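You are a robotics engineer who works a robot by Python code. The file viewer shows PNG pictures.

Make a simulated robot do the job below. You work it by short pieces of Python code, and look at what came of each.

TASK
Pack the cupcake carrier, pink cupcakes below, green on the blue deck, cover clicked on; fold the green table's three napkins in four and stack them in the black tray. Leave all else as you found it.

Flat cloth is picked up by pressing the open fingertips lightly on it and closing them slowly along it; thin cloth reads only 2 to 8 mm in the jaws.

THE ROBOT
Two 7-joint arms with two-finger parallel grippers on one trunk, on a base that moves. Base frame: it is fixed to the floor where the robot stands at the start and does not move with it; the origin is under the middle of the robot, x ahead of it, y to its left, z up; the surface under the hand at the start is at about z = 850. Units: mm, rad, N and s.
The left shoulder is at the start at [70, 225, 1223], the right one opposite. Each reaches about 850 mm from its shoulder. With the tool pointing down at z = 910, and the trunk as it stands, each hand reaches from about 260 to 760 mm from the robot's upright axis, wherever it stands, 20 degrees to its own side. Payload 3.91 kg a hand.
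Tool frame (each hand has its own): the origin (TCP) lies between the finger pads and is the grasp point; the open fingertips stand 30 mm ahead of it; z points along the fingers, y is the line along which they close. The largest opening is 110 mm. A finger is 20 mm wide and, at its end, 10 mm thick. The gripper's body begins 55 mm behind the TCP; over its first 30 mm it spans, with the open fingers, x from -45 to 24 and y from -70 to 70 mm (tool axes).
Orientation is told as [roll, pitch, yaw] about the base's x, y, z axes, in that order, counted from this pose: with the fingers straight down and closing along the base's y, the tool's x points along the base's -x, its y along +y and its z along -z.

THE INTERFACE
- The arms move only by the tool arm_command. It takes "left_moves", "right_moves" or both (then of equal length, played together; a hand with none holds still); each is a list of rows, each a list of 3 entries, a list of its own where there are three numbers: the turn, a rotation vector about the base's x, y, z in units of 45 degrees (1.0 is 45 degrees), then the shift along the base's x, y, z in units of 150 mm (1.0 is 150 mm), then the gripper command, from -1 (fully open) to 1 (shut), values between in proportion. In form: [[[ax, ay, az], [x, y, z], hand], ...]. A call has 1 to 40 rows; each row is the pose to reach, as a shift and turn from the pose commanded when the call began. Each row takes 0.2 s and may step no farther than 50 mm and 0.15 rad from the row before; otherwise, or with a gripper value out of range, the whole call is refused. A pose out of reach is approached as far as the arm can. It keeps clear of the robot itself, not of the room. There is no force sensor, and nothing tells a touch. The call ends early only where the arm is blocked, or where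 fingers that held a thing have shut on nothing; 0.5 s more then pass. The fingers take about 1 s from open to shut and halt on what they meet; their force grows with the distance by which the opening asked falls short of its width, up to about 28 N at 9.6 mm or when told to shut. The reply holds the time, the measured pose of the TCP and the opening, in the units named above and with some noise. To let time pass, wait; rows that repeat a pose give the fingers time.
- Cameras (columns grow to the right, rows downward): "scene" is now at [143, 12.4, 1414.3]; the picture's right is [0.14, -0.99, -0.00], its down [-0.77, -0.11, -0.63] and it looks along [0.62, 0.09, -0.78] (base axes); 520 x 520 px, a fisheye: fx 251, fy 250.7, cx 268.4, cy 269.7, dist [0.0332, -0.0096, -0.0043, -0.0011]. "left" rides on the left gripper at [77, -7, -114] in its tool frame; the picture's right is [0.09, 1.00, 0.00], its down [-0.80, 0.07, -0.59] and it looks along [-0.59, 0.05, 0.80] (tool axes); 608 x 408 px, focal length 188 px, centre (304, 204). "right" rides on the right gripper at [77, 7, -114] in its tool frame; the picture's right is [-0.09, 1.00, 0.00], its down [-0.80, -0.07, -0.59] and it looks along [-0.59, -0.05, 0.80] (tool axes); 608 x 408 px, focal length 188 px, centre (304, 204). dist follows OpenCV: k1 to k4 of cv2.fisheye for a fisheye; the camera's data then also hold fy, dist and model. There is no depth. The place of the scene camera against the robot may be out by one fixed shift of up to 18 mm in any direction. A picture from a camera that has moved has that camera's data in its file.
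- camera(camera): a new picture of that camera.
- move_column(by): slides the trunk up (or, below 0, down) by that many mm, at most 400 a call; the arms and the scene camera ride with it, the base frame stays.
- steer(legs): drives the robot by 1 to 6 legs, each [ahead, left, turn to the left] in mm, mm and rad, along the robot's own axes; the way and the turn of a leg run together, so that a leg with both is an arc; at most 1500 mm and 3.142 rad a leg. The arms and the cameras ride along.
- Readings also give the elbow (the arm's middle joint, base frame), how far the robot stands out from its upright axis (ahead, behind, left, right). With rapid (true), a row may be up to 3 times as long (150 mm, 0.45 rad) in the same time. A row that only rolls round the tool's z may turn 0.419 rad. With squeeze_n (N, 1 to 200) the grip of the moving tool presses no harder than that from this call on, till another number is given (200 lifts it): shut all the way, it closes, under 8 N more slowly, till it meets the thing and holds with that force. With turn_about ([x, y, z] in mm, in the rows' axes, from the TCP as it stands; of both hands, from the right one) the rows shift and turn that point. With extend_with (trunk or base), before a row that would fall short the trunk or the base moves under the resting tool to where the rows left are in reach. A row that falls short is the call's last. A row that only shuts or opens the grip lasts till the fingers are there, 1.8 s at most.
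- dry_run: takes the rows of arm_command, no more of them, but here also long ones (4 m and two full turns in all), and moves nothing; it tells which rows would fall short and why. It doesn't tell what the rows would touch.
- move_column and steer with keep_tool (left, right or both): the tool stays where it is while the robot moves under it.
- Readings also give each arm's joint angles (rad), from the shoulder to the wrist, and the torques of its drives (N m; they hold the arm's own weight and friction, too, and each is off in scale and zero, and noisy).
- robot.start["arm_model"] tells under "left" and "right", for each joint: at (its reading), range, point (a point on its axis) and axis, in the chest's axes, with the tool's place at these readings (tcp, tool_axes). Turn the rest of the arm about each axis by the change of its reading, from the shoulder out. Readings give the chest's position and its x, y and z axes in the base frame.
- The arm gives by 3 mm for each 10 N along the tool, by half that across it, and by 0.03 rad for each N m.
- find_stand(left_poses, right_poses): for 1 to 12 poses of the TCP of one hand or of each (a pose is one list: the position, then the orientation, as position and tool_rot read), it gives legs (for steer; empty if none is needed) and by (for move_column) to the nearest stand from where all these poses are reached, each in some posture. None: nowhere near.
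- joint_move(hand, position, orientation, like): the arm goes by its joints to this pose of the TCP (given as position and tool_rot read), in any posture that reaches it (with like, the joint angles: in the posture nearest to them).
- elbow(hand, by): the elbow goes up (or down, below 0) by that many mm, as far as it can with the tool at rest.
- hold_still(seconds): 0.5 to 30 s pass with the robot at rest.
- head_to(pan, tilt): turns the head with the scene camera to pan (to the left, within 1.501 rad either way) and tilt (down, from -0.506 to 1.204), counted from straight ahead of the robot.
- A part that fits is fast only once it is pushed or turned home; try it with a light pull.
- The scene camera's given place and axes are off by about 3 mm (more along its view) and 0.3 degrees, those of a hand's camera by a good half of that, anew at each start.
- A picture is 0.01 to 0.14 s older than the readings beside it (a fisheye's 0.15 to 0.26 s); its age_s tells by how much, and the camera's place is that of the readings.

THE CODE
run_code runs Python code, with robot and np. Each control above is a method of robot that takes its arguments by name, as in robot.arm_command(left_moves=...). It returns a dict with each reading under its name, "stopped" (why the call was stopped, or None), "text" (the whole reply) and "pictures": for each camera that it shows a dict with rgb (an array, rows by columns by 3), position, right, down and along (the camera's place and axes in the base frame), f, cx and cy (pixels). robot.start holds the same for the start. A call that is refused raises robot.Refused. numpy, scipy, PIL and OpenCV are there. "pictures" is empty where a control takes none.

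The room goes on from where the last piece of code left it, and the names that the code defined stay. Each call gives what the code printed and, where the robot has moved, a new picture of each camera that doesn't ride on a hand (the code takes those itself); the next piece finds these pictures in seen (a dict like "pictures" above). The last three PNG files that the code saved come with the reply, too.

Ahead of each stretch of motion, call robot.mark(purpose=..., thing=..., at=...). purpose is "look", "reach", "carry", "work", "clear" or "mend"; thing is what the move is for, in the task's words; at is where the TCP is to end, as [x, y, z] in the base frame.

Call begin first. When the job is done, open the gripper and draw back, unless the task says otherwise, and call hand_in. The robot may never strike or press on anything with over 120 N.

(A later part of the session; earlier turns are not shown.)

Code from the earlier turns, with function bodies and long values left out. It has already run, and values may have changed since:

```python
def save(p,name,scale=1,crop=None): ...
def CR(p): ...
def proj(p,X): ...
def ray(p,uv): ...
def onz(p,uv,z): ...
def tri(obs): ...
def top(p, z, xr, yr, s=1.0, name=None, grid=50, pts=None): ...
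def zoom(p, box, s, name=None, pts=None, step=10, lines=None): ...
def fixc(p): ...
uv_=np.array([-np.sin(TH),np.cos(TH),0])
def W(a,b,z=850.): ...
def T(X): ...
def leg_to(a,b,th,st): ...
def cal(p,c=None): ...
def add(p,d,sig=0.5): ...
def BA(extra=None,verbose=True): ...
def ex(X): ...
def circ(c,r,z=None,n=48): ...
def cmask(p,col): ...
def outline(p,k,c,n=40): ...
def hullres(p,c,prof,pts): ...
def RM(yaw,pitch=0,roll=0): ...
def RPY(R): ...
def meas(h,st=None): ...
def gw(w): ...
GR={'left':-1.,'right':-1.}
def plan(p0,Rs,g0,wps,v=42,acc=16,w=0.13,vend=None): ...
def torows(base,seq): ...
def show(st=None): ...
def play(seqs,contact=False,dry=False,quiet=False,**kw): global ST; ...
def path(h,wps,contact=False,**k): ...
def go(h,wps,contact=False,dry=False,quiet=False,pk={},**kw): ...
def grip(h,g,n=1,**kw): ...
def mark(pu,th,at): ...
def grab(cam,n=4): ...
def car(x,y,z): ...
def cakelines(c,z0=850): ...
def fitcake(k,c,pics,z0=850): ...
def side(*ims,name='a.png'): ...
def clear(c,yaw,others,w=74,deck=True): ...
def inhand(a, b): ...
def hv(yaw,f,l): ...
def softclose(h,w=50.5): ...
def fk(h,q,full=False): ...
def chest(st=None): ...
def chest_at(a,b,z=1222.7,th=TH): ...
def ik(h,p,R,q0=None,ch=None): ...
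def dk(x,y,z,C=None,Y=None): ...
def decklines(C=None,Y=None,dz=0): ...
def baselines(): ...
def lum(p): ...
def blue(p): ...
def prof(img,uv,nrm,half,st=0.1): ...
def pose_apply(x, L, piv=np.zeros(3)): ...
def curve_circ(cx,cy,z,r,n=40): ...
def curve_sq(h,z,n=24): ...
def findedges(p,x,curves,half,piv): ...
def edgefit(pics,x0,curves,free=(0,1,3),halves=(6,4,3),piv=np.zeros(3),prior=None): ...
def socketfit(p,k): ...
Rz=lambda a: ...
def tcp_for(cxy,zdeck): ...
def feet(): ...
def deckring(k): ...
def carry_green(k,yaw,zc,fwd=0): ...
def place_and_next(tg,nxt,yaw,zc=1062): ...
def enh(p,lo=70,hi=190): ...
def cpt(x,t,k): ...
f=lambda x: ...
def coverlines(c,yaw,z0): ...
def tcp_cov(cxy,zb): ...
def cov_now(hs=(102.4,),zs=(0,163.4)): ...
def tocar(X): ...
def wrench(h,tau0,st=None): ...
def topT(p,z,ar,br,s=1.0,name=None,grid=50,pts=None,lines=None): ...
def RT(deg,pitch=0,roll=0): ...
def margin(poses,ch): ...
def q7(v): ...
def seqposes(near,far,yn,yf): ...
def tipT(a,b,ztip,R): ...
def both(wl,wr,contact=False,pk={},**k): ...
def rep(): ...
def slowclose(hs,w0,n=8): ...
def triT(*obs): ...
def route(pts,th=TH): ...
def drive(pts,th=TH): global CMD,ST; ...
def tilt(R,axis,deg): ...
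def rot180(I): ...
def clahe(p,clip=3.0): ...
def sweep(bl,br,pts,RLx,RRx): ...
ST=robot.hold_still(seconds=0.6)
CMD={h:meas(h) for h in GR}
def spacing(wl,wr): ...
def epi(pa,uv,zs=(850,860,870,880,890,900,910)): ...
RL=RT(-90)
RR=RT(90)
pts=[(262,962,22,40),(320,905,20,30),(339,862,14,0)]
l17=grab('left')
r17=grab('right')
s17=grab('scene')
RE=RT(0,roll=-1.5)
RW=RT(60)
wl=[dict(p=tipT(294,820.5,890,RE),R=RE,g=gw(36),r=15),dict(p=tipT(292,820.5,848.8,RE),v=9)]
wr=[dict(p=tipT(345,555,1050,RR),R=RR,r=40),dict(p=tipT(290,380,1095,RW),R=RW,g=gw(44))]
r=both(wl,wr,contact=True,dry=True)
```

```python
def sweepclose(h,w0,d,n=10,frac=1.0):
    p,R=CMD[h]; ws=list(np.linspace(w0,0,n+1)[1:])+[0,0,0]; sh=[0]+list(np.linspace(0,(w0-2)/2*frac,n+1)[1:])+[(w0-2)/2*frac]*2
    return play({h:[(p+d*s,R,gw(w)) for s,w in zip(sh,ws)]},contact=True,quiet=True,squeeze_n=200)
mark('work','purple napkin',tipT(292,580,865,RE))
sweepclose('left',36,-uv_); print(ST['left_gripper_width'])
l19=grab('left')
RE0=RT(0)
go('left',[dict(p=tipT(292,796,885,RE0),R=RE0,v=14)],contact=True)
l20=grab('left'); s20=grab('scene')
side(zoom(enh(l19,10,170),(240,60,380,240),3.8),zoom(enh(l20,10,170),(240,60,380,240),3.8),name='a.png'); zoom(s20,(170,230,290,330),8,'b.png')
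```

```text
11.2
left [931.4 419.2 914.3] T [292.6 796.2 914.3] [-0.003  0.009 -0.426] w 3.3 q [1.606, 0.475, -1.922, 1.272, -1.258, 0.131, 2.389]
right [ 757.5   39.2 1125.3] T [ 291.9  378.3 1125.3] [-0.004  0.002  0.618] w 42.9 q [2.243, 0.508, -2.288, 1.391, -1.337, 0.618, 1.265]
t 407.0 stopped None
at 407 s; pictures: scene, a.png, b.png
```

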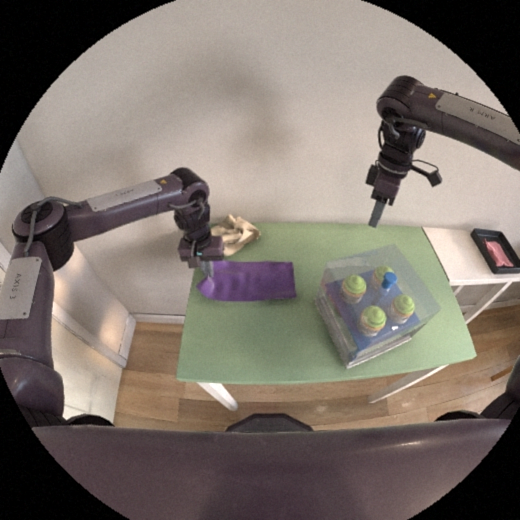

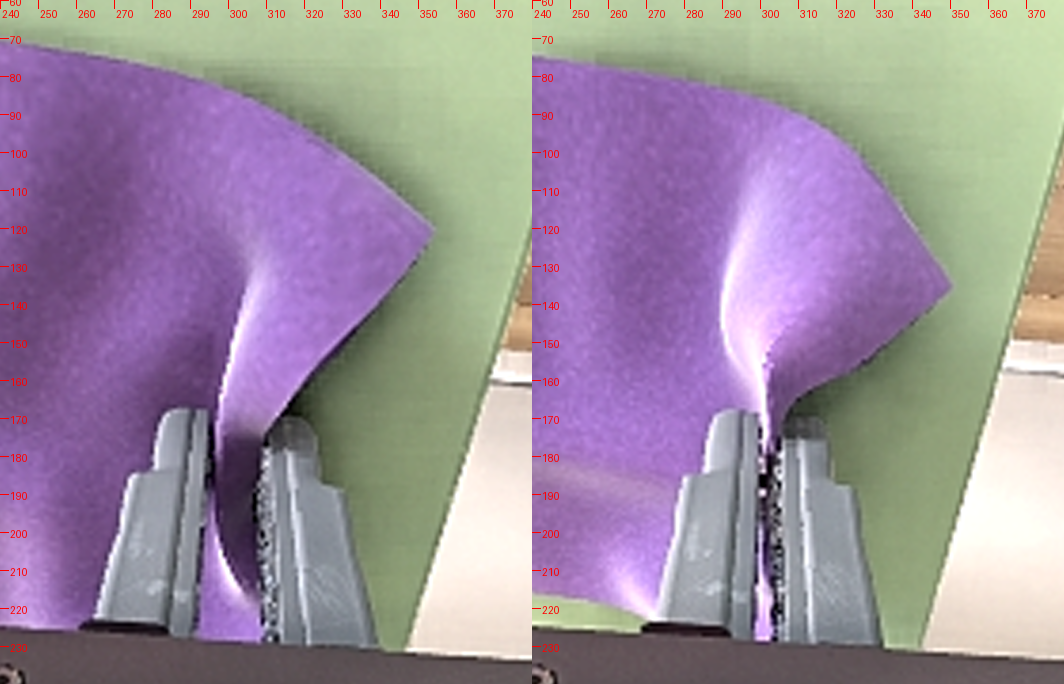

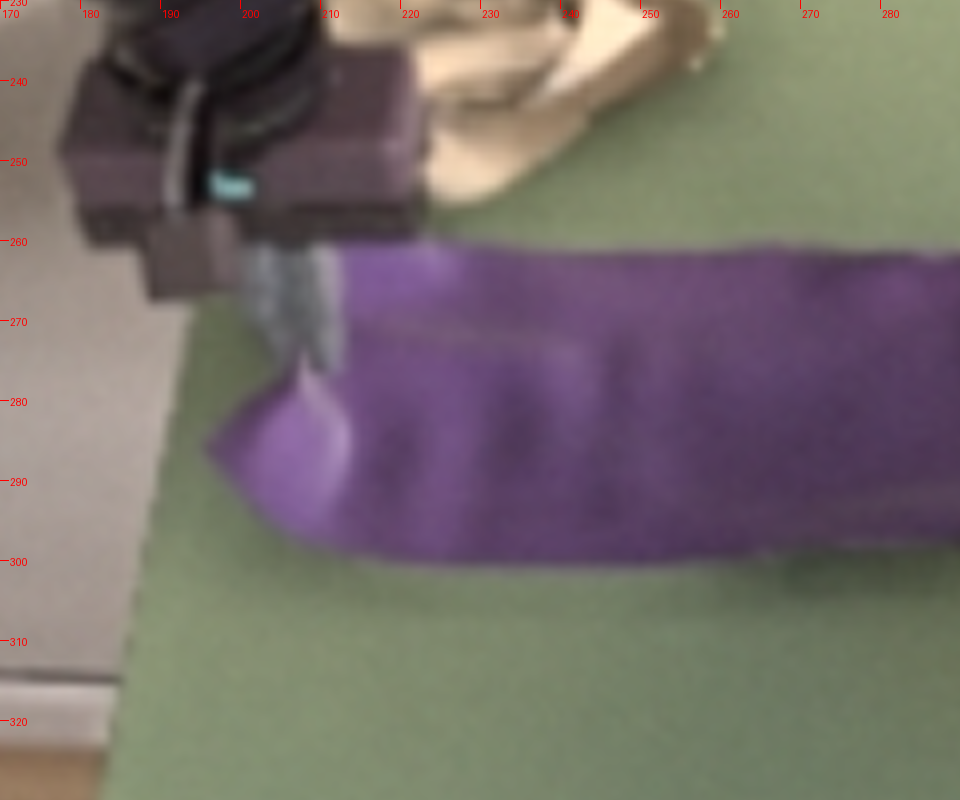

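```python
wp=[dict(p=tipT(292,755,945,RE0),v=22,r=40),dict(p=tipT(293,675,955,RE0),v=22,r=40),dict(p=tipT(294,615,912,RE0),v=20,r=30),dict(p=tipT(294,588,876,RE0),v=14)]
r=go('left',wp,contact=True,dry=True)
if 'every row' in r['text']:
    mark('work','purple napkin',wp[-1]['p'])
    go('left',wp,contact=True)
    l21=grab('left'); s21=grab('scene'); r21=grab('right')
    zoom(enh(l21,10,170),(220,60,460,240),4,'a.png'); zoom(s21,(220,230,330,330),8,'b.png'); save(r21,'c.png',1.6)
```

```text
15 rows; every row is in reach
left [847.2 229.3 906. ] T [294.7 588.5 906. ] [-0.002  0.009 -0.428] w 3.3 q [1.569, -0.155, -2.021, 0.806, -1.234, 0.309, 2.592]
right [ 756.9   38.6 1125.3] T [ 291.6  377.5 1125.3] [-0.004  0.002  0.618] w 42.9 q [2.244, 0.508, -2.292, 1.395, -1.333, 0.62, 1.271]
t 411.2 stopped None
at 411 s; pictures: scene, a.png, b.png, c.png
```

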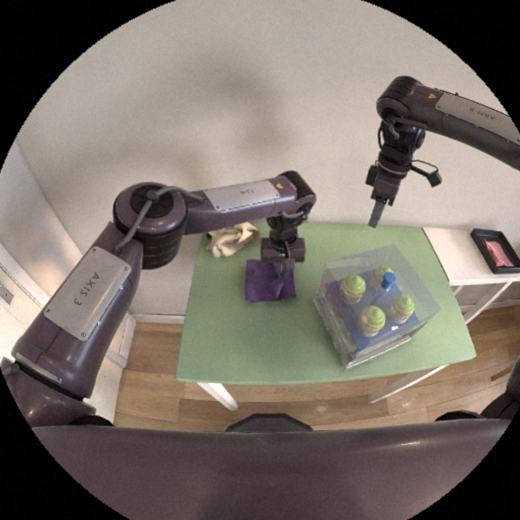

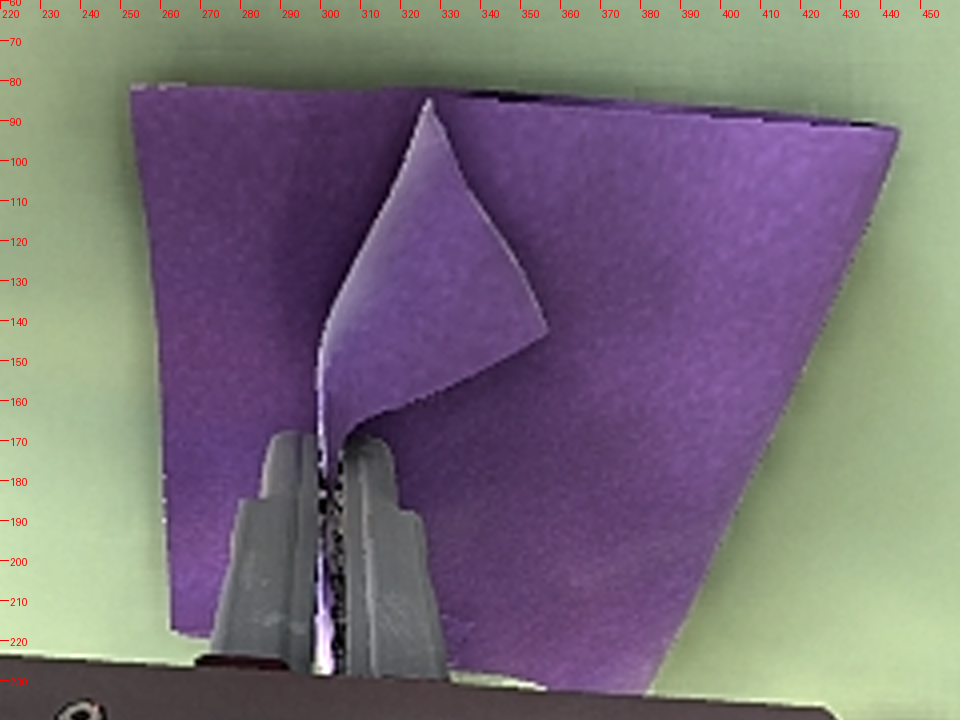

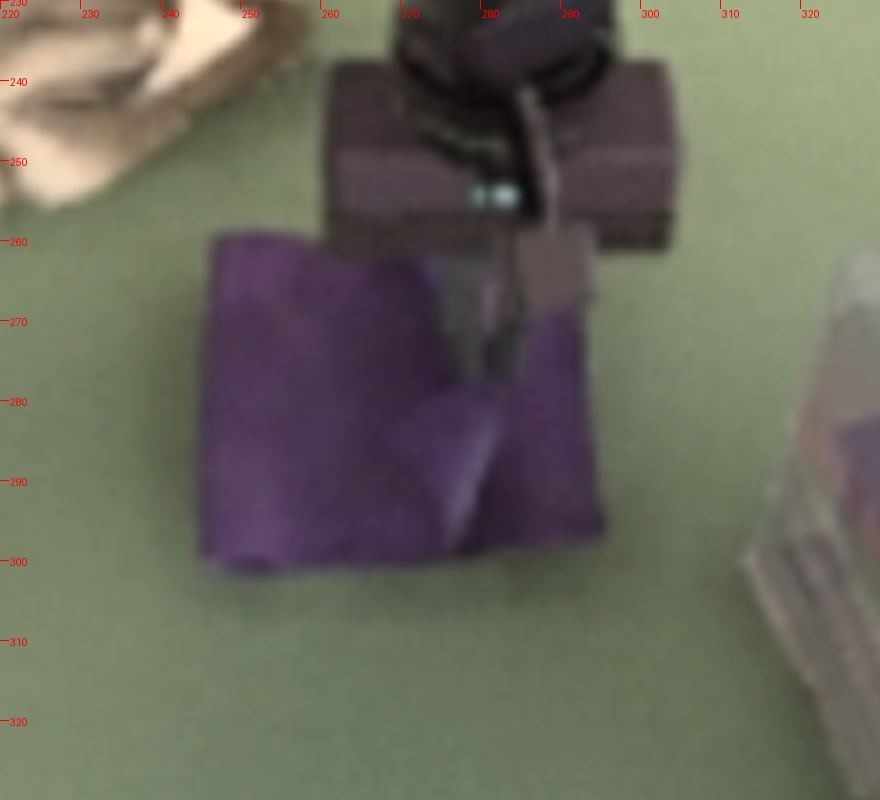

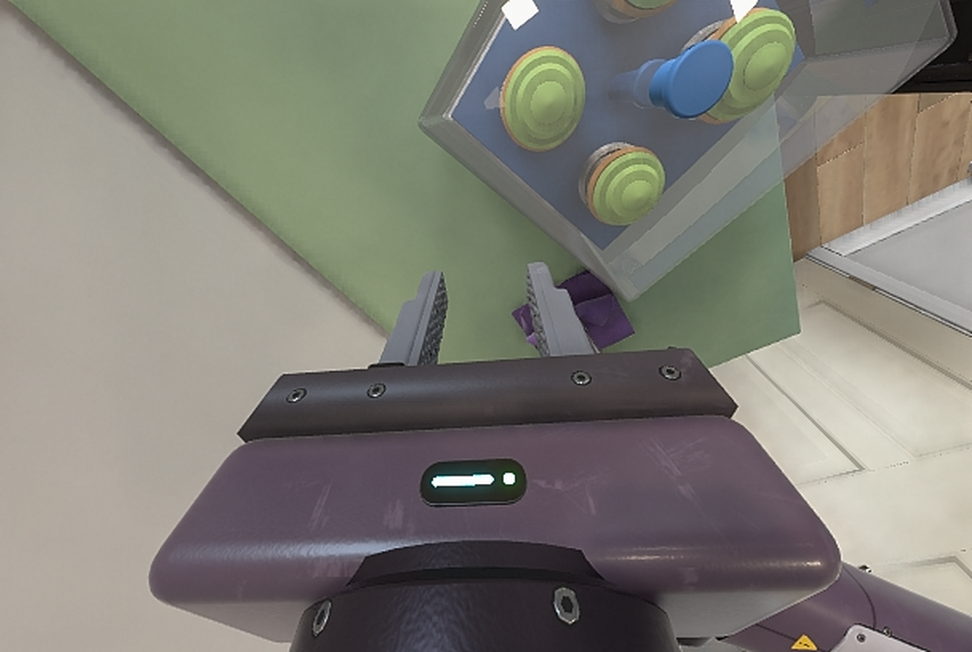

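```python
mark('clear','purple napkin',tipT(294,600,935,RE0))
go('left',[dict(g=gw(46))],contact=True,quiet=True)
go('left',[dict(p=tipT(294,598,935,RE0),v=20)],contact=True)
l22=grab('left'); s22=grab('scene')
zoom(enh(l22,10,170),(220,60,440,240),4.5,'a.png'); zoom(s22,(220,230,330,330),8,'b.png')
```

```text
left [851.6 238.3 964.7] T [295.  598.5 964.7] [ 0.002  0.012 -0.426] w 46.2 q [1.677, -0.086, -1.941, 0.916, -1.333, 0.319, 2.595]
right [ 756.8   38.4 1125.2] T [ 291.6  377.3 1125.2] [-0.004  0.002  0.618] w 42.9 q [2.244, 0.508, -2.292, 1.395, -1.333, 0.62, 1.269]
t 413.8 stopped None
at 414 s; pictures: scene, a.png, b.png
```

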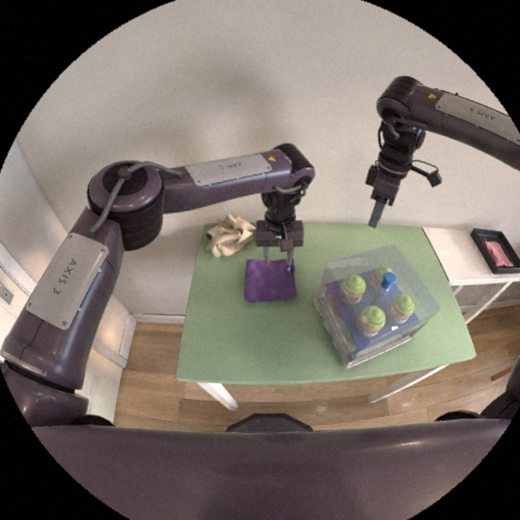

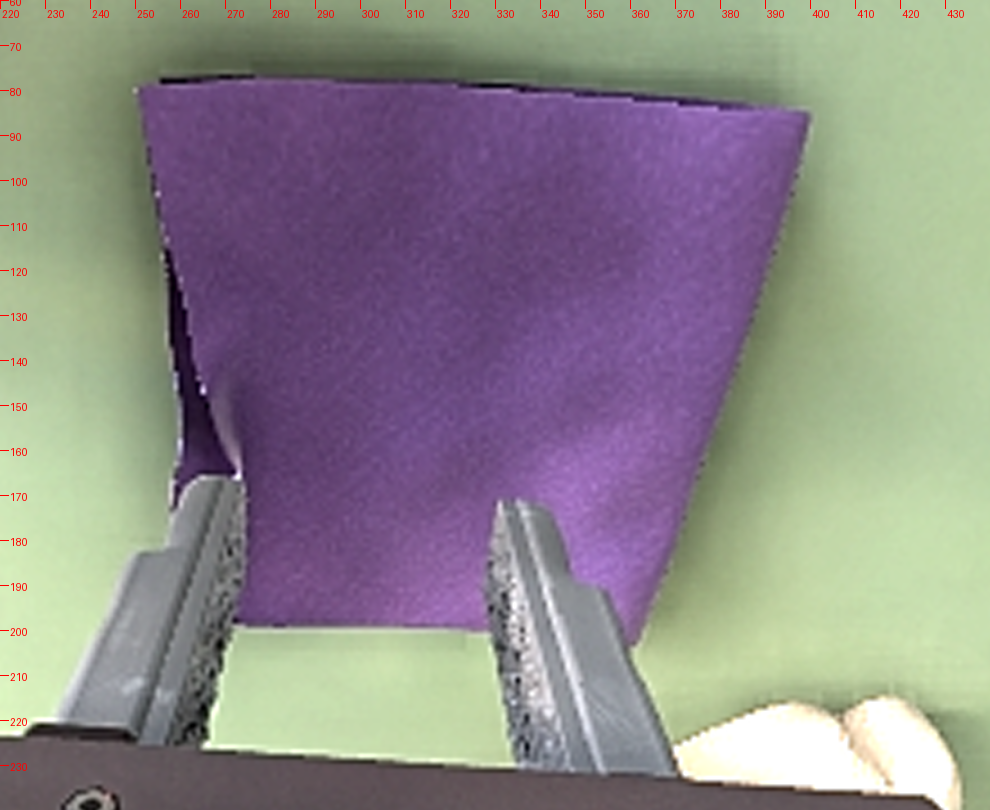

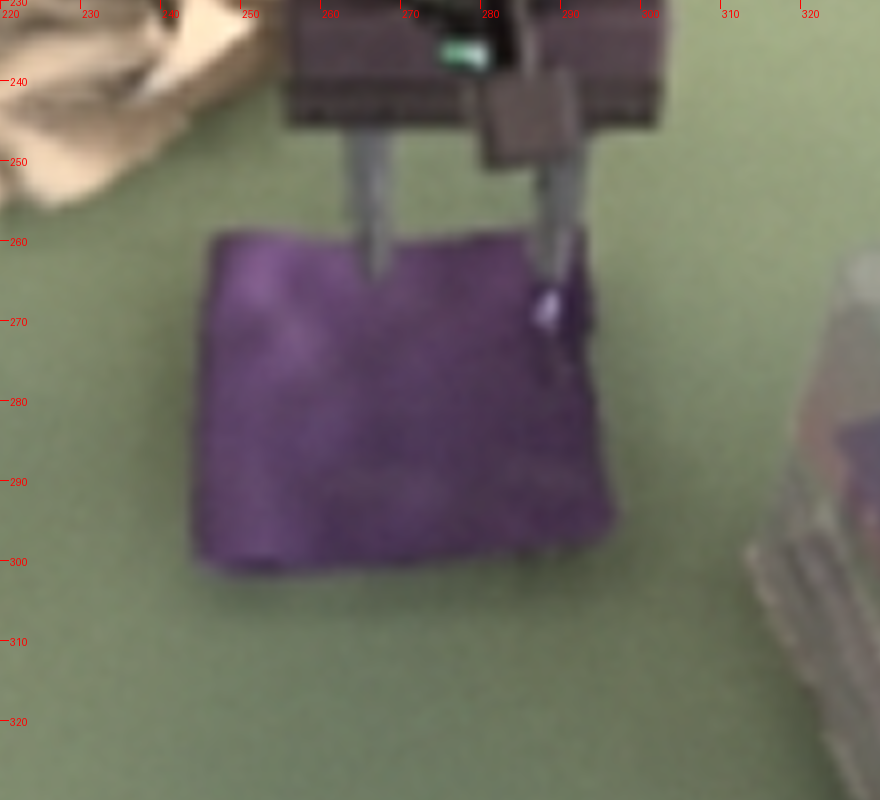

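```python
print(triT((l22,(400,85)),(s22,(244.5,300))),triT((l22,(361,203)),(s22,(246.8,259.5))),triT((l22,(250.5,79)),(s22,(297,296))))
print(triT((l22,(400,85)),(l21,(445,92))))
side(topT(enh(l22,10,170),858,(190,400),(520,740),3),topT(enh(s22,10,170),858,(190,400),(520,740),3),name='a.png')
for bs in(-350,-400,-450):
    ch=chest_at(-165,bs,1265); R=RT(-180)
    print(bs,[ik('left',tipT(a,b,z,R),R,ch=ch,q0=[1.7,0.2,-2.1,1.1,-1.2,0.3,-0.5])[1:] for a,b,z in((414,-300,1030),(414,-435,875))])
```

```text
(array([224., 689., 862.]), [1.4, 0.5]) (array([370., 690., 860.]), [1.3, 0.6]) (array([231., 545., 872.]), [1.5, 0.5])
(array([224., 691., 854.]), [0.1, 0.2])
-350 [(0.0, 0.32, 3), (8.1, 0.0, 2)]
-400 [(0.0, 0.31, 3), (0.0, 0.15, 2)]
-450 [(0.0, 0.3, 5), (0.0, 0.34, 2)]
at 414 s; pictures: a.png
```

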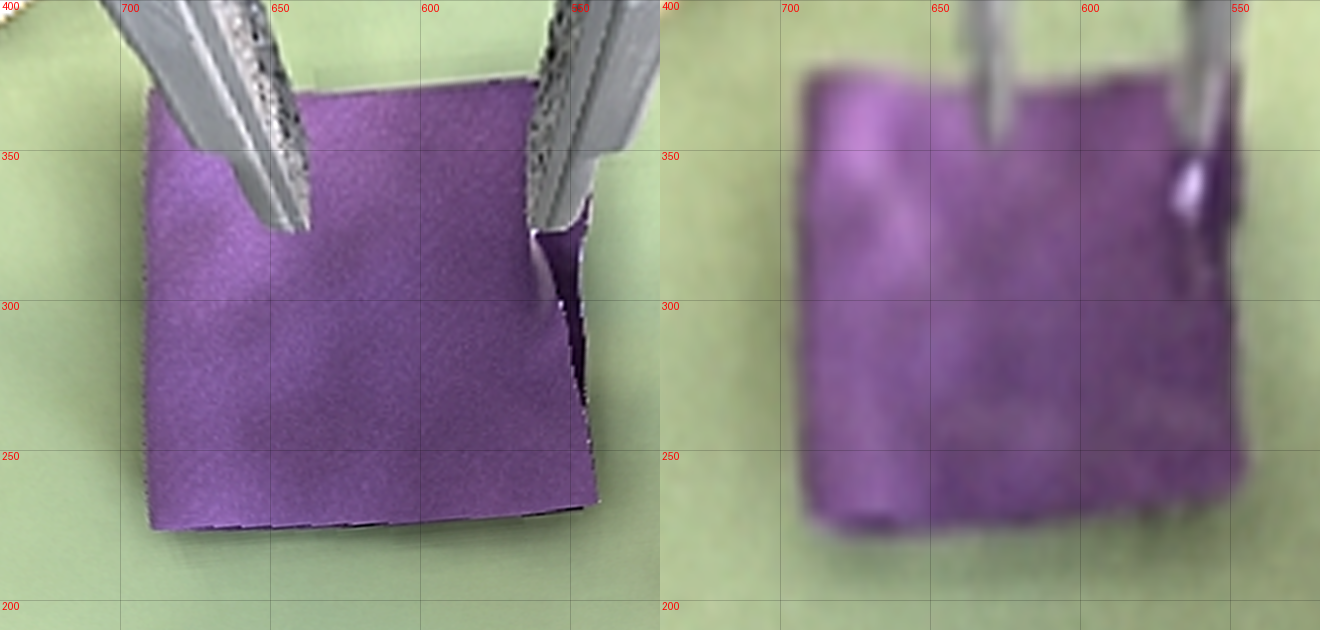

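```python
RS=RT(0,roll=-15)
wp=[dict(p=tipT(297,680,900,RS),R=RS,g=gw(34),r=20,v=30),dict(p=tipT(297,679,856.3,RS),v=10)]
mark('reach','purple napkin',wp[-1]['p'])
go('left',wp,contact=True,quiet=True); rep()
l23=grab('left')
def scoop(h,w0,n=10,lag=2,wend=4):
    p,R=CMD[h]; d=R[:,1]*np.sign(R[2,1])   # toward the higher (inner) finger
    dv=np.array([d[0],d[1],-d[2]])*(w0-wend)/2
    ws=list(np.linspace(w0,0,n+1)[1:])+[0]*(lag+1); sh=[0]*lag+list(np.linspace(0,1,n+1)[1:])+[1]
    play({h:[(p+dv*s,R,gw(w)) for s,w in zip(sh,ws)]},contact=True,quiet=True,squeeze_n=200)
mark('carry','purple napkin',tipT(297,640,1000,RE0))
scoop('left',34); print(ST['left_gripper_width'])
l24=grab('left')
go('left',[dict(p=tipT(297,660,895,RT(0,roll=-8)),R=RT(0,roll=-8),v=14)],contact=True)
l25=grab('left'); s25=grab('scene')
side(*[zoom(enh(x,10,170),(230,60,350,240),3.2) for x in (l23,l24,l25)],name='a.png'); zoom(s25,(220,230,330,330),8,'b.png')
```

```text
left tip [296.2 680.4 857. ] cmd [297.  679.  856.3] w 34.3 F [0.8 2.4 6.9] [-0.26   0.007 -0.429]
right tip [ 291.4  378.  1095.5] cmd [ 290.  380. 1095.] w 42.9 F [ 8.5  1.5 -7.8] [-0.004  0.002  0.618]
2.6
left [880.9 297.4 924.5] T [297.1 664.4 924.5] [-0.141  0.007 -0.428] w 2.6 q [1.587, 0.234, -1.874, 1.157, -1.183, 0.216, 2.536]
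right [ 756.9   38.8 1125.3] T [ 291.5  377.7 1125.3] [-0.004  0.002  0.618] w 42.9 q [2.244, 0.508, -2.292, 1.396, -1.333, 0.62, 1.269]
t 421.8 stopped None
at 422 s; pictures: scene, a.png, b.png
```

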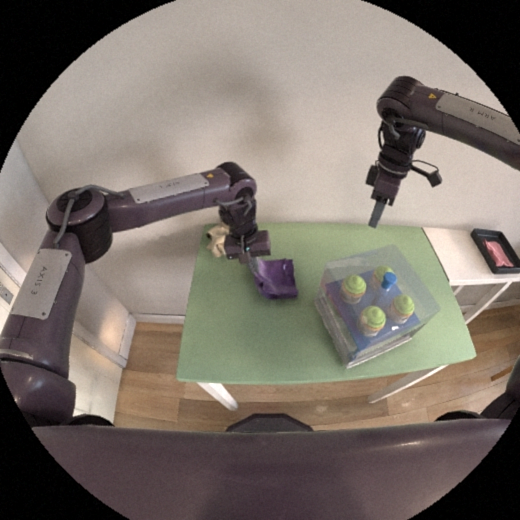

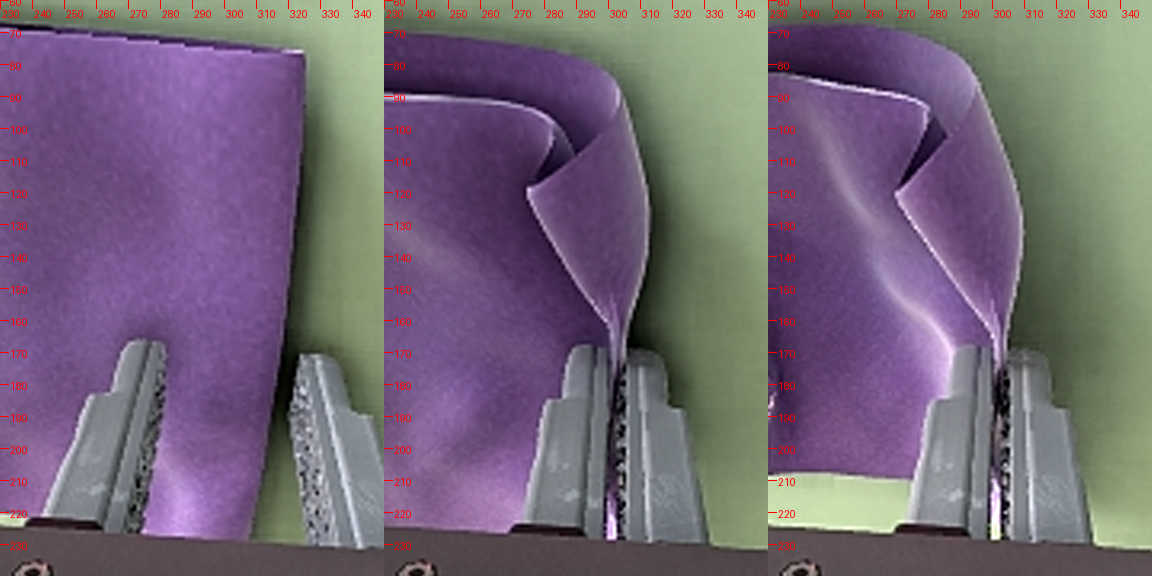

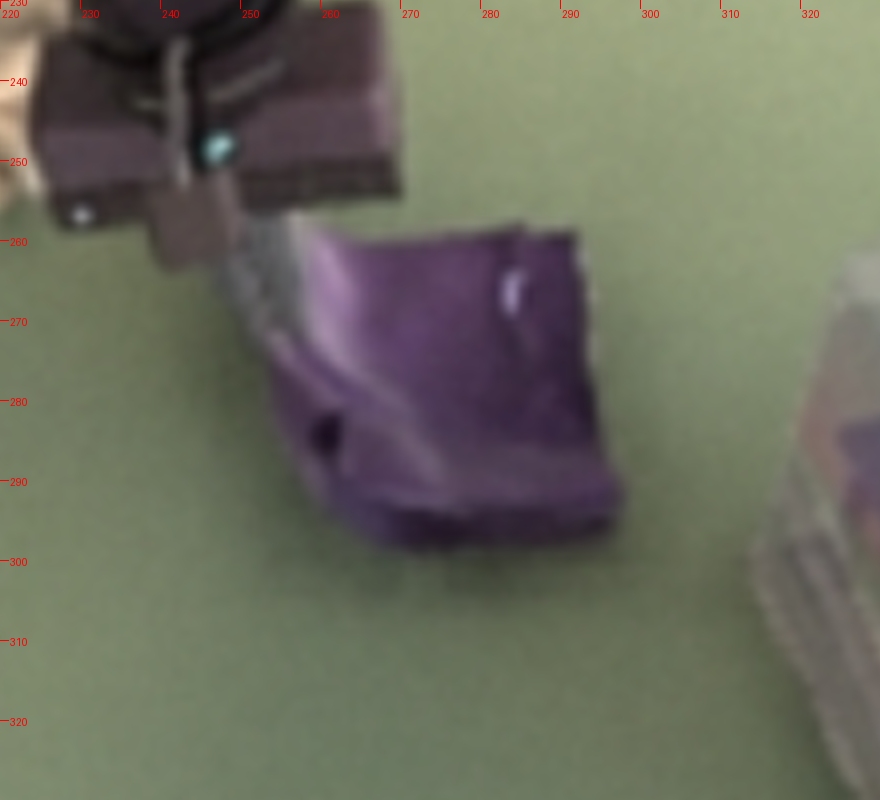

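```python
RT180=RT(-180)
wp=[dict(p=tipT(297,640,1000,RE0),R=RE0,v=22,r=30),dict(p=tipT(280,660,1110,RT(-70)),R=RT(-70),v=30,r=40),dict(p=tipT(270,700,1195,RT(-140)),R=RT(-140),v=30)]
wr=[dict(p=tipT(200,370,1110,RW),R=RW,v=14)]
r=both(wp,wr,contact=True,dry=True)
if 'every row' in r['text']:
    mark('carry','purple napkin',wp[-1]['p'])
    both(wp,wr,contact=True)
    l26=grab('left'); s26=grab('scene')
    zoom(enh(l26,10,170),(220,40,400,240),4,'a.png'); zoom(s26,(150,160,300,330),6,'b.png')
    print(ST['stands out'])
```

```text
35 rows; every row is in reach
left [ 871.2  340.4 1224.2] T [ 270.5  699.5 1224.2] [ 0.     0.005 -2.871] w 2.3 q [2.508, 0.061, -2.4, 1.344, -1.117, 1.056, 0.255]
right [ 670.5   67.7 1140.4] T [ 200.9  368.2 1140.4] [-0.004  0.002  0.618] w 42.9 q [2.459, 0.737, -2.302, 1.82, -1.36, 0.574, 1.428]
t 429.6 stopped None
[620.0, 260.0, 300.0, 500.0]
at 430 s; pictures: scene, a.png, b.png
```

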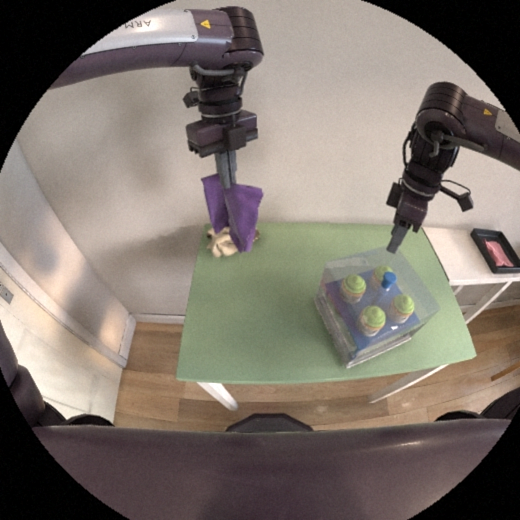

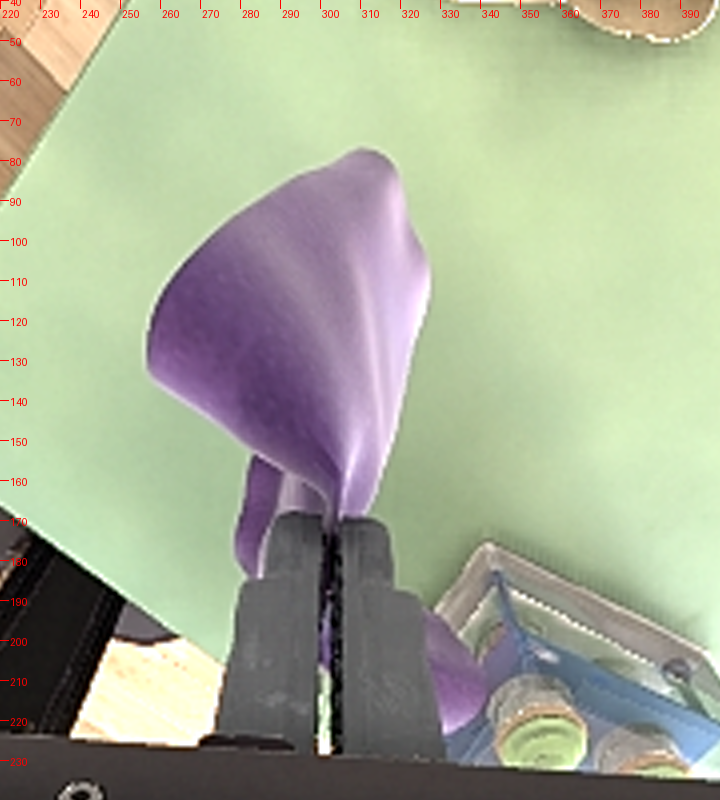

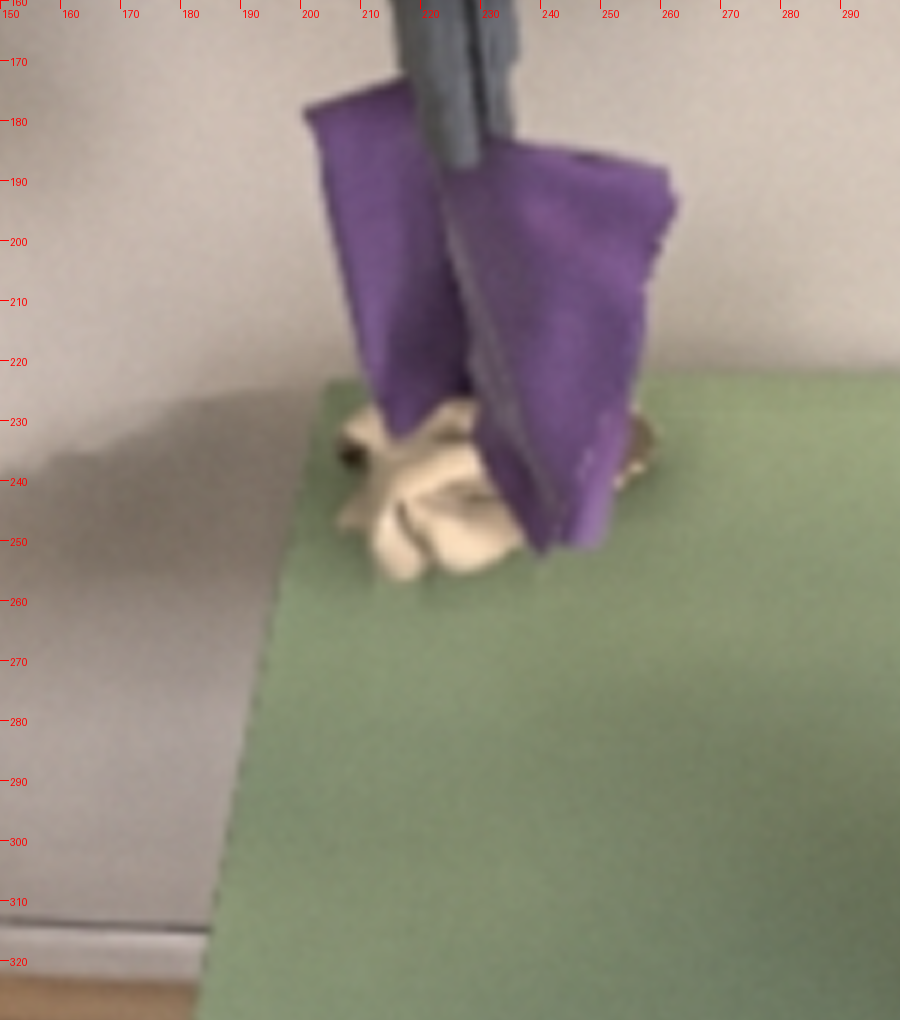

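```python
mark('carry','purple napkin',tipT(414,-310,1050,RT180))
drive([(-288,-200)])
s27=grab('scene'); save(s27,'a.png',2)
```

```text
stopped None [-285. -215.   -0.] -0.0
left [ 514.4 -413.8 1224.7] T [ 258.5 -134.7 1224.7] [ 0.     0.005 -2.864] w 2.3 q [2.51, 0.065, -2.402, 1.346, -1.117, 1.056, 0.251]
right [ 316.  -687.6 1140.9] T [ 191.6 -466.1 1140.9] [-0.002  0.     0.627] w 42.9 q [2.457, 0.733, -2.299, 1.82, -1.36, 0.576, 1.431]
t 435.0 stopped None
at 435 s; pictures: scene, a.png
```

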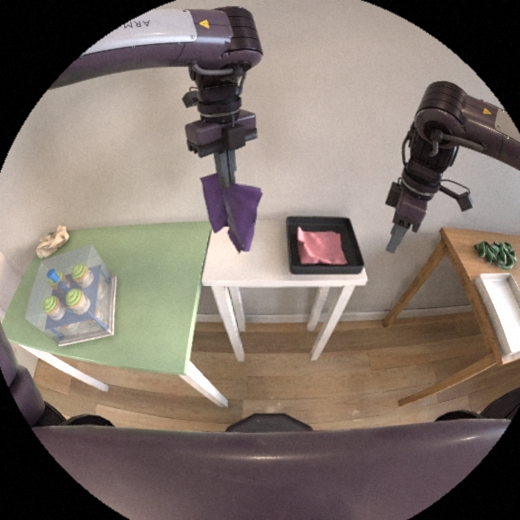

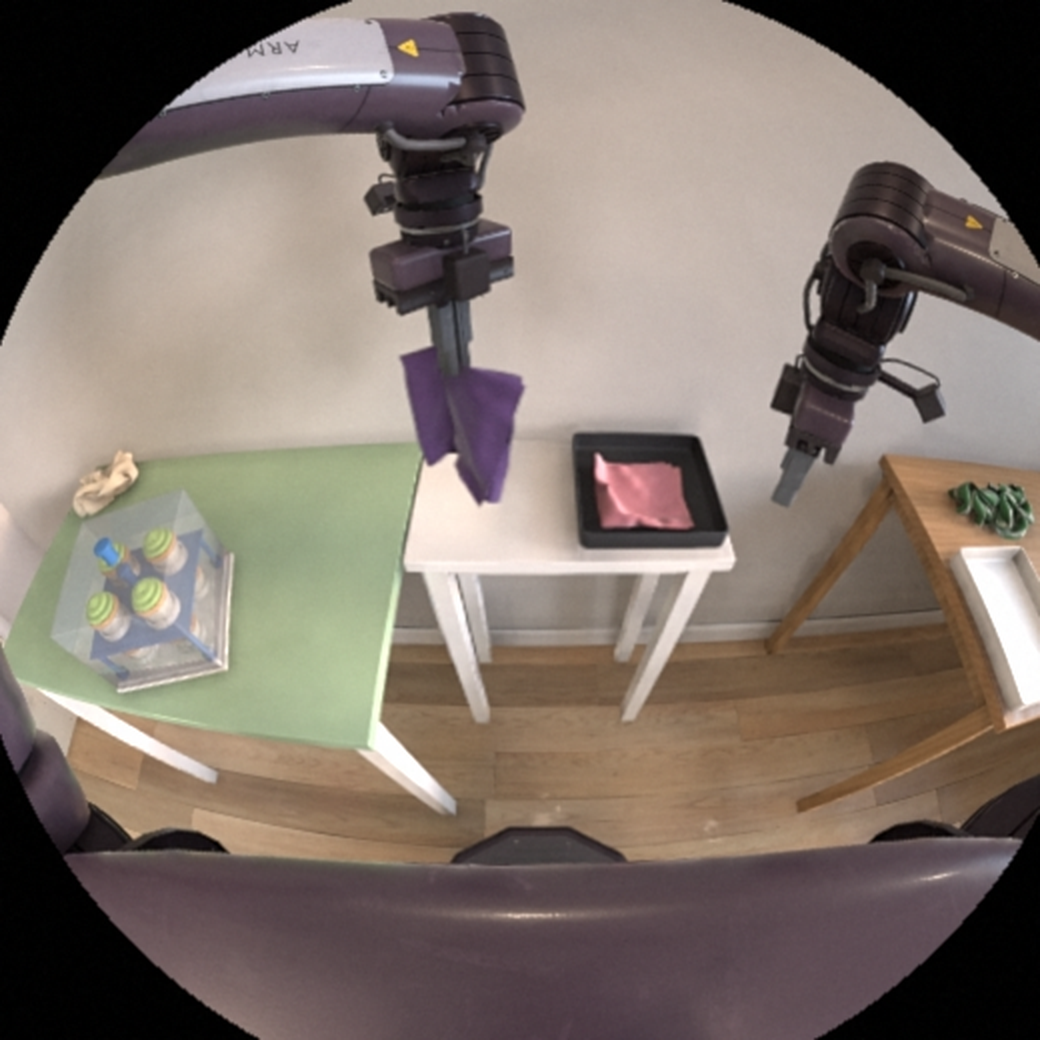

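```python
drive([(-130,-420)])
ST=robot.hold_still(seconds=0.6); CMD={h:meas(h) for h in GR}
wp=[dict(p=tipT(414,-305,1040,RT180),R=RT180,v=28)]
r=go('left',wp,contact=True,dry=True)
if 'every row' in r['text']:
    go('left',wp,contact=True)
l28=grab('left'); s28=grab('scene'); r28=grab('right')
zoom(enh(l28,10,200),(170,20,440,240),3.6,'a.png'); zoom(s28,(190,190,340,330),6.5,'b.png'); save(r28,'c.png',1.6)
```

```text
stopped None [-130. -417.    0.] -0.3
left [ 571.4 -666.5 1224.4] T [ 415.2 -341.  1224.4] [-0.002  0.005 -2.868] w 2.3 q [2.51, 0.061, -2.4, 1.344, -1.117, 1.058, 0.253]
right [ 371.8 -939.4 1140.5] T [ 346.7 -672.1 1140.5] [-0.002  0.     0.621] w 42.9 q [2.459, 0.735, -2.3, 1.82, -1.36, 0.574, 1.429]
t 439.0 stopped None
13 rows; every row is in reach
left [ 585.2 -632.7 1070. ] T [ 413.7 -304.5 1070. ] [0.    0.    2.718] w 2.3 q [2.159, 0.307, -2.231, 1.515, -1.138, 0.578, -0.417]
right [ 371.8 -938.2 1141.1] T [ 346.2 -671.  1141.1] [-0.003  0.002  0.623] w 42.9 q [2.461, 0.737, -2.3, 1.82, -1.361, 0.576, 1.428]
t 442.8 stopped None
at 444 s; pictures: scene, a.png, b.png, c.png
```

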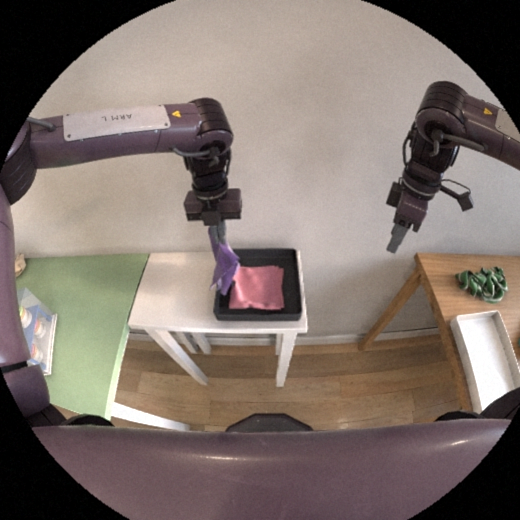

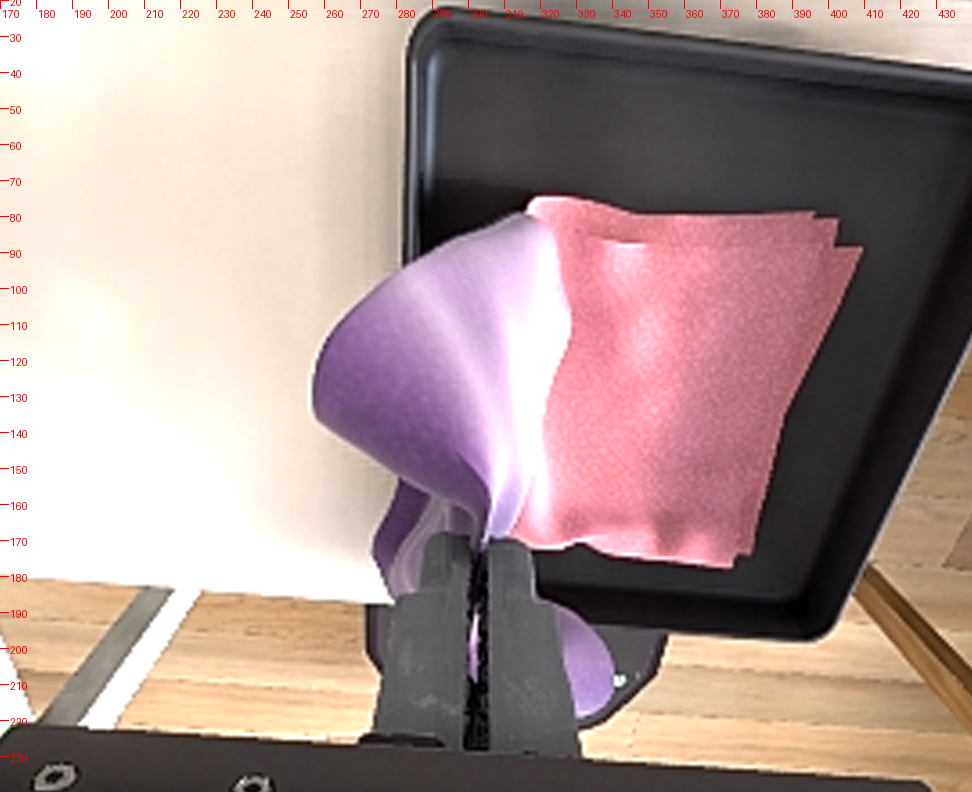

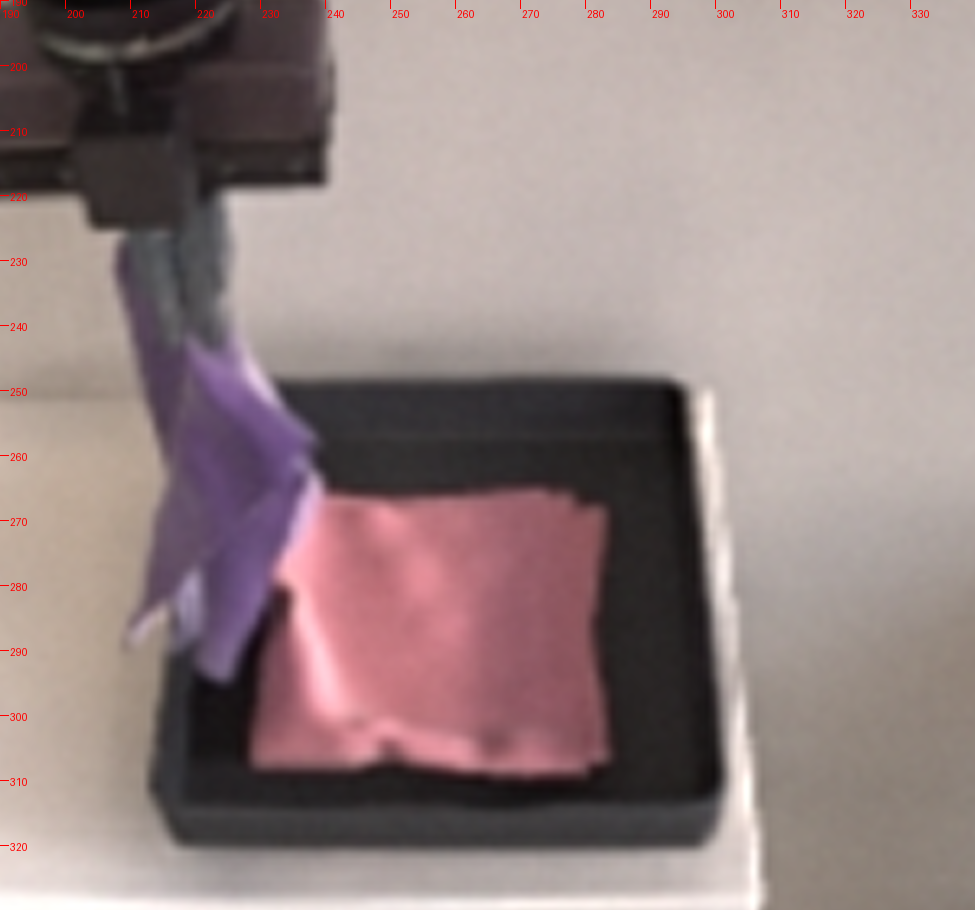

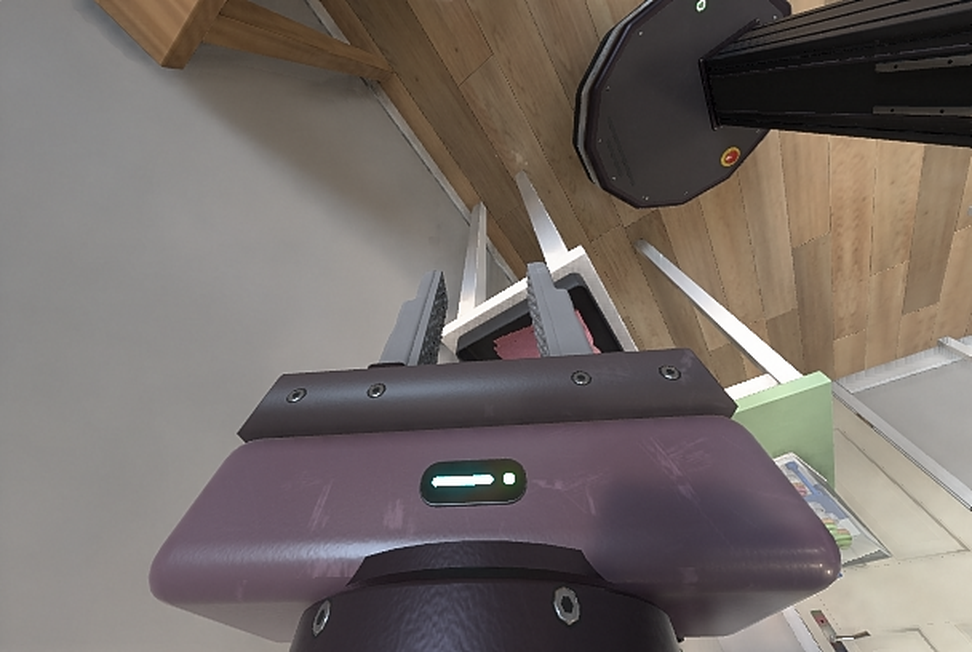

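```python
RTe=RT(-180,roll=-12)
wp=[dict(p=tipT(414,-300,1000,RT180),R=RT180,v=16,r=15),dict(p=tipT(414,-335,963,RT180),v=16,r=20),dict(p=tipT(414,-400,905,RTe),R=RTe,v=16,r=25),dict(p=tipT(414,-430,874,RTe),R=RTe,v=12)]
r=go('left',wp,contact=True,dry=True)
if 'every row' in r['text']:
    mark('carry','purple napkin',wp[-1]['p'])
    go('left',wp,contact=True)
    l29=grab('left'); s29=grab('scene')
    zoom(enh(l29,10,200),(150,40,400,240),4,'a.png'); zoom(s29,(200,220,320,330),8,'b.png')
```

```text
18 rows; every row is in reach
left [ 530.6 -753.1  903.4] T [ 414.  -436.7  903.4] [-0.209  0.002  2.712] w 2.3 q [1.672, -0.284, -2.281, 0.895, -1.229, 0.445, -0.375]
right [ 371.7 -938.6 1140.9] T [ 346.3 -671.4 1140.9] [-0.004  0.     0.621] w 42.9 q [2.461, 0.735, -2.299, 1.82, -1.361, 0.576, 1.429]
t 448.4 stopped None
at 448 s; pictures: scene, a.png, b.png
```

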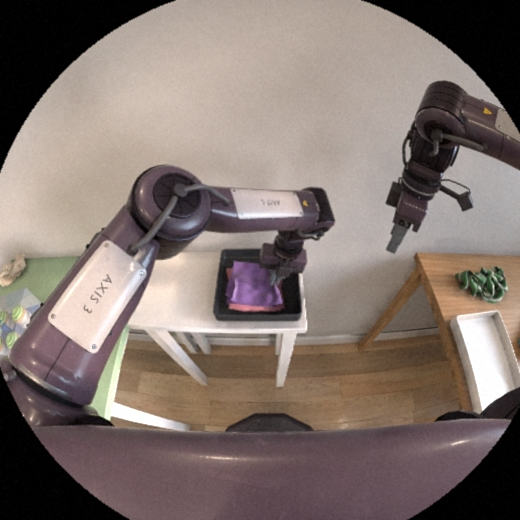

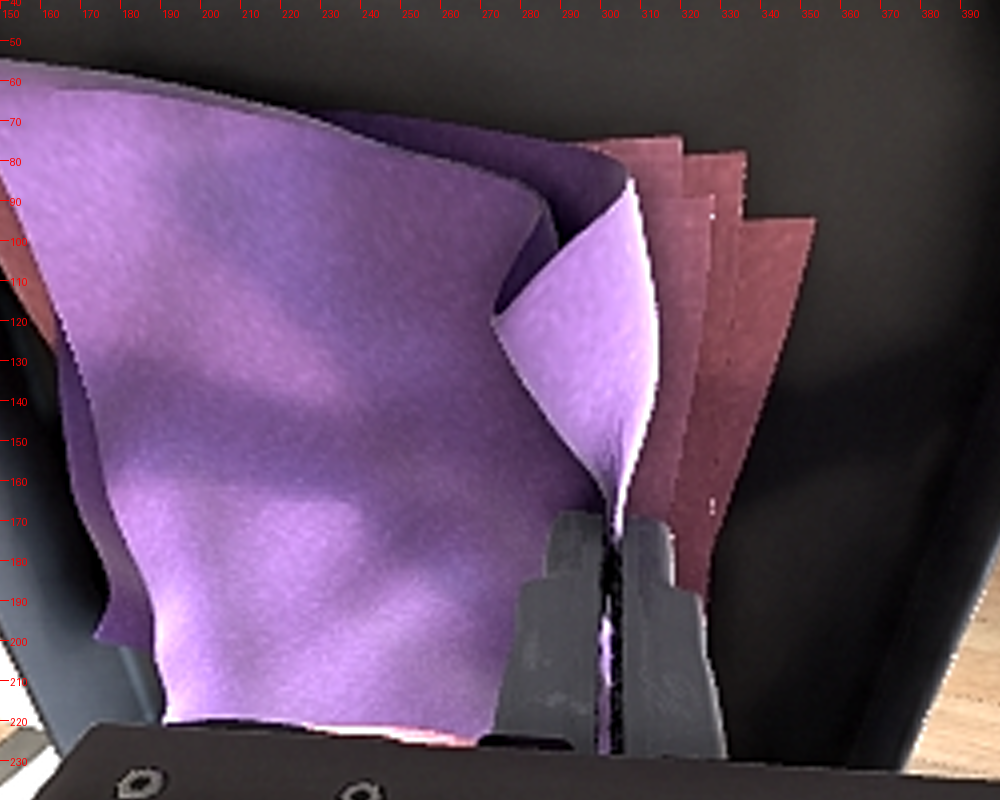

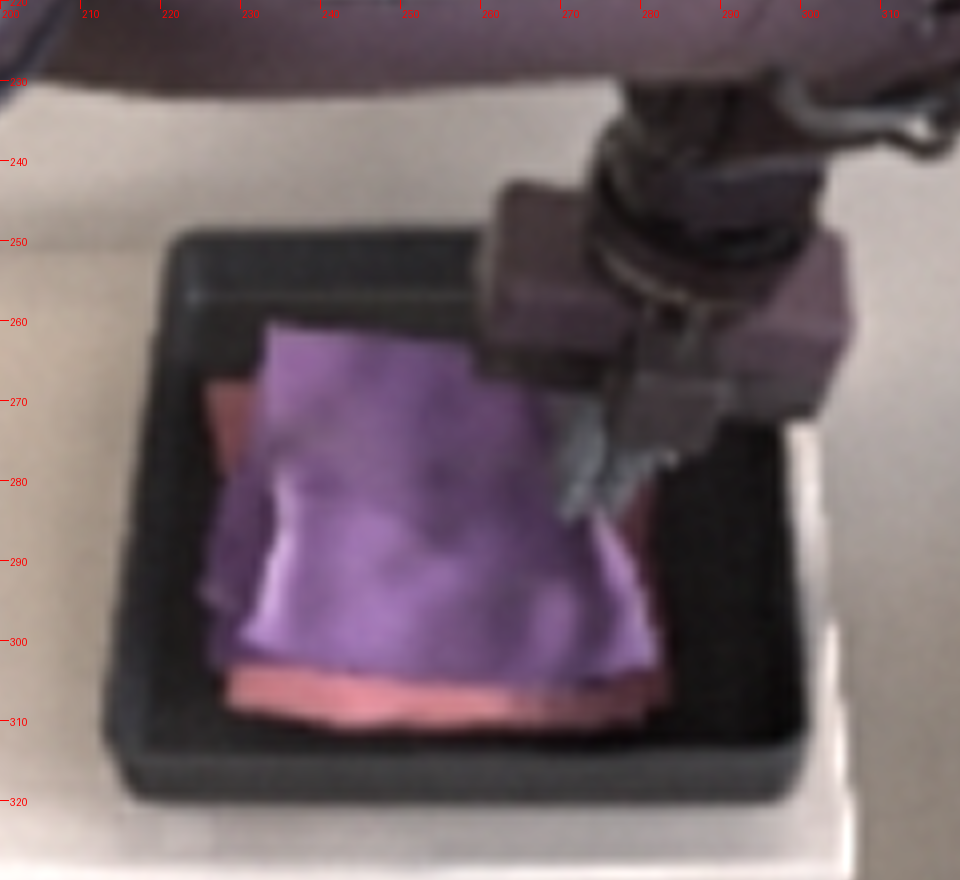

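```python
mark('clear','purple napkin',tipT(400,-400,960,RT180))
go('left',[dict(g=gw(42))],contact=True,quiet=True)
go('left',[dict(p=tipT(414,-440,915,RTe),R=RTe,v=18,r=20),dict(p=tipT(400,-400,965,RT180),R=RT180,v=26)],contact=True)
l30=grab('left'); s30=grab('scene')
zoom(enh(l30,10,200),(170,40,400,240),4,'a.png'); zoom(s30,(200,220,320,330),8,'b.png')
```

```text
left [ 532.6 -713.1  995.1] T [ 399.2 -399.5  995.1] [0.002 0.002 2.716] w 42.2 q [1.88, 0.131, -2.042, 1.381, -1.201, 0.375, -0.319]
right [ 371.8 -938.8 1140.8] T [ 346.5 -671.6 1140.8] [-0.002  0.     0.621] w 42.9 q [2.461, 0.737, -2.3, 1.82, -1.361, 0.576, 1.428]
t 451.5 stopped None
at 451 s; pictures: scene, a.png, b.png
```

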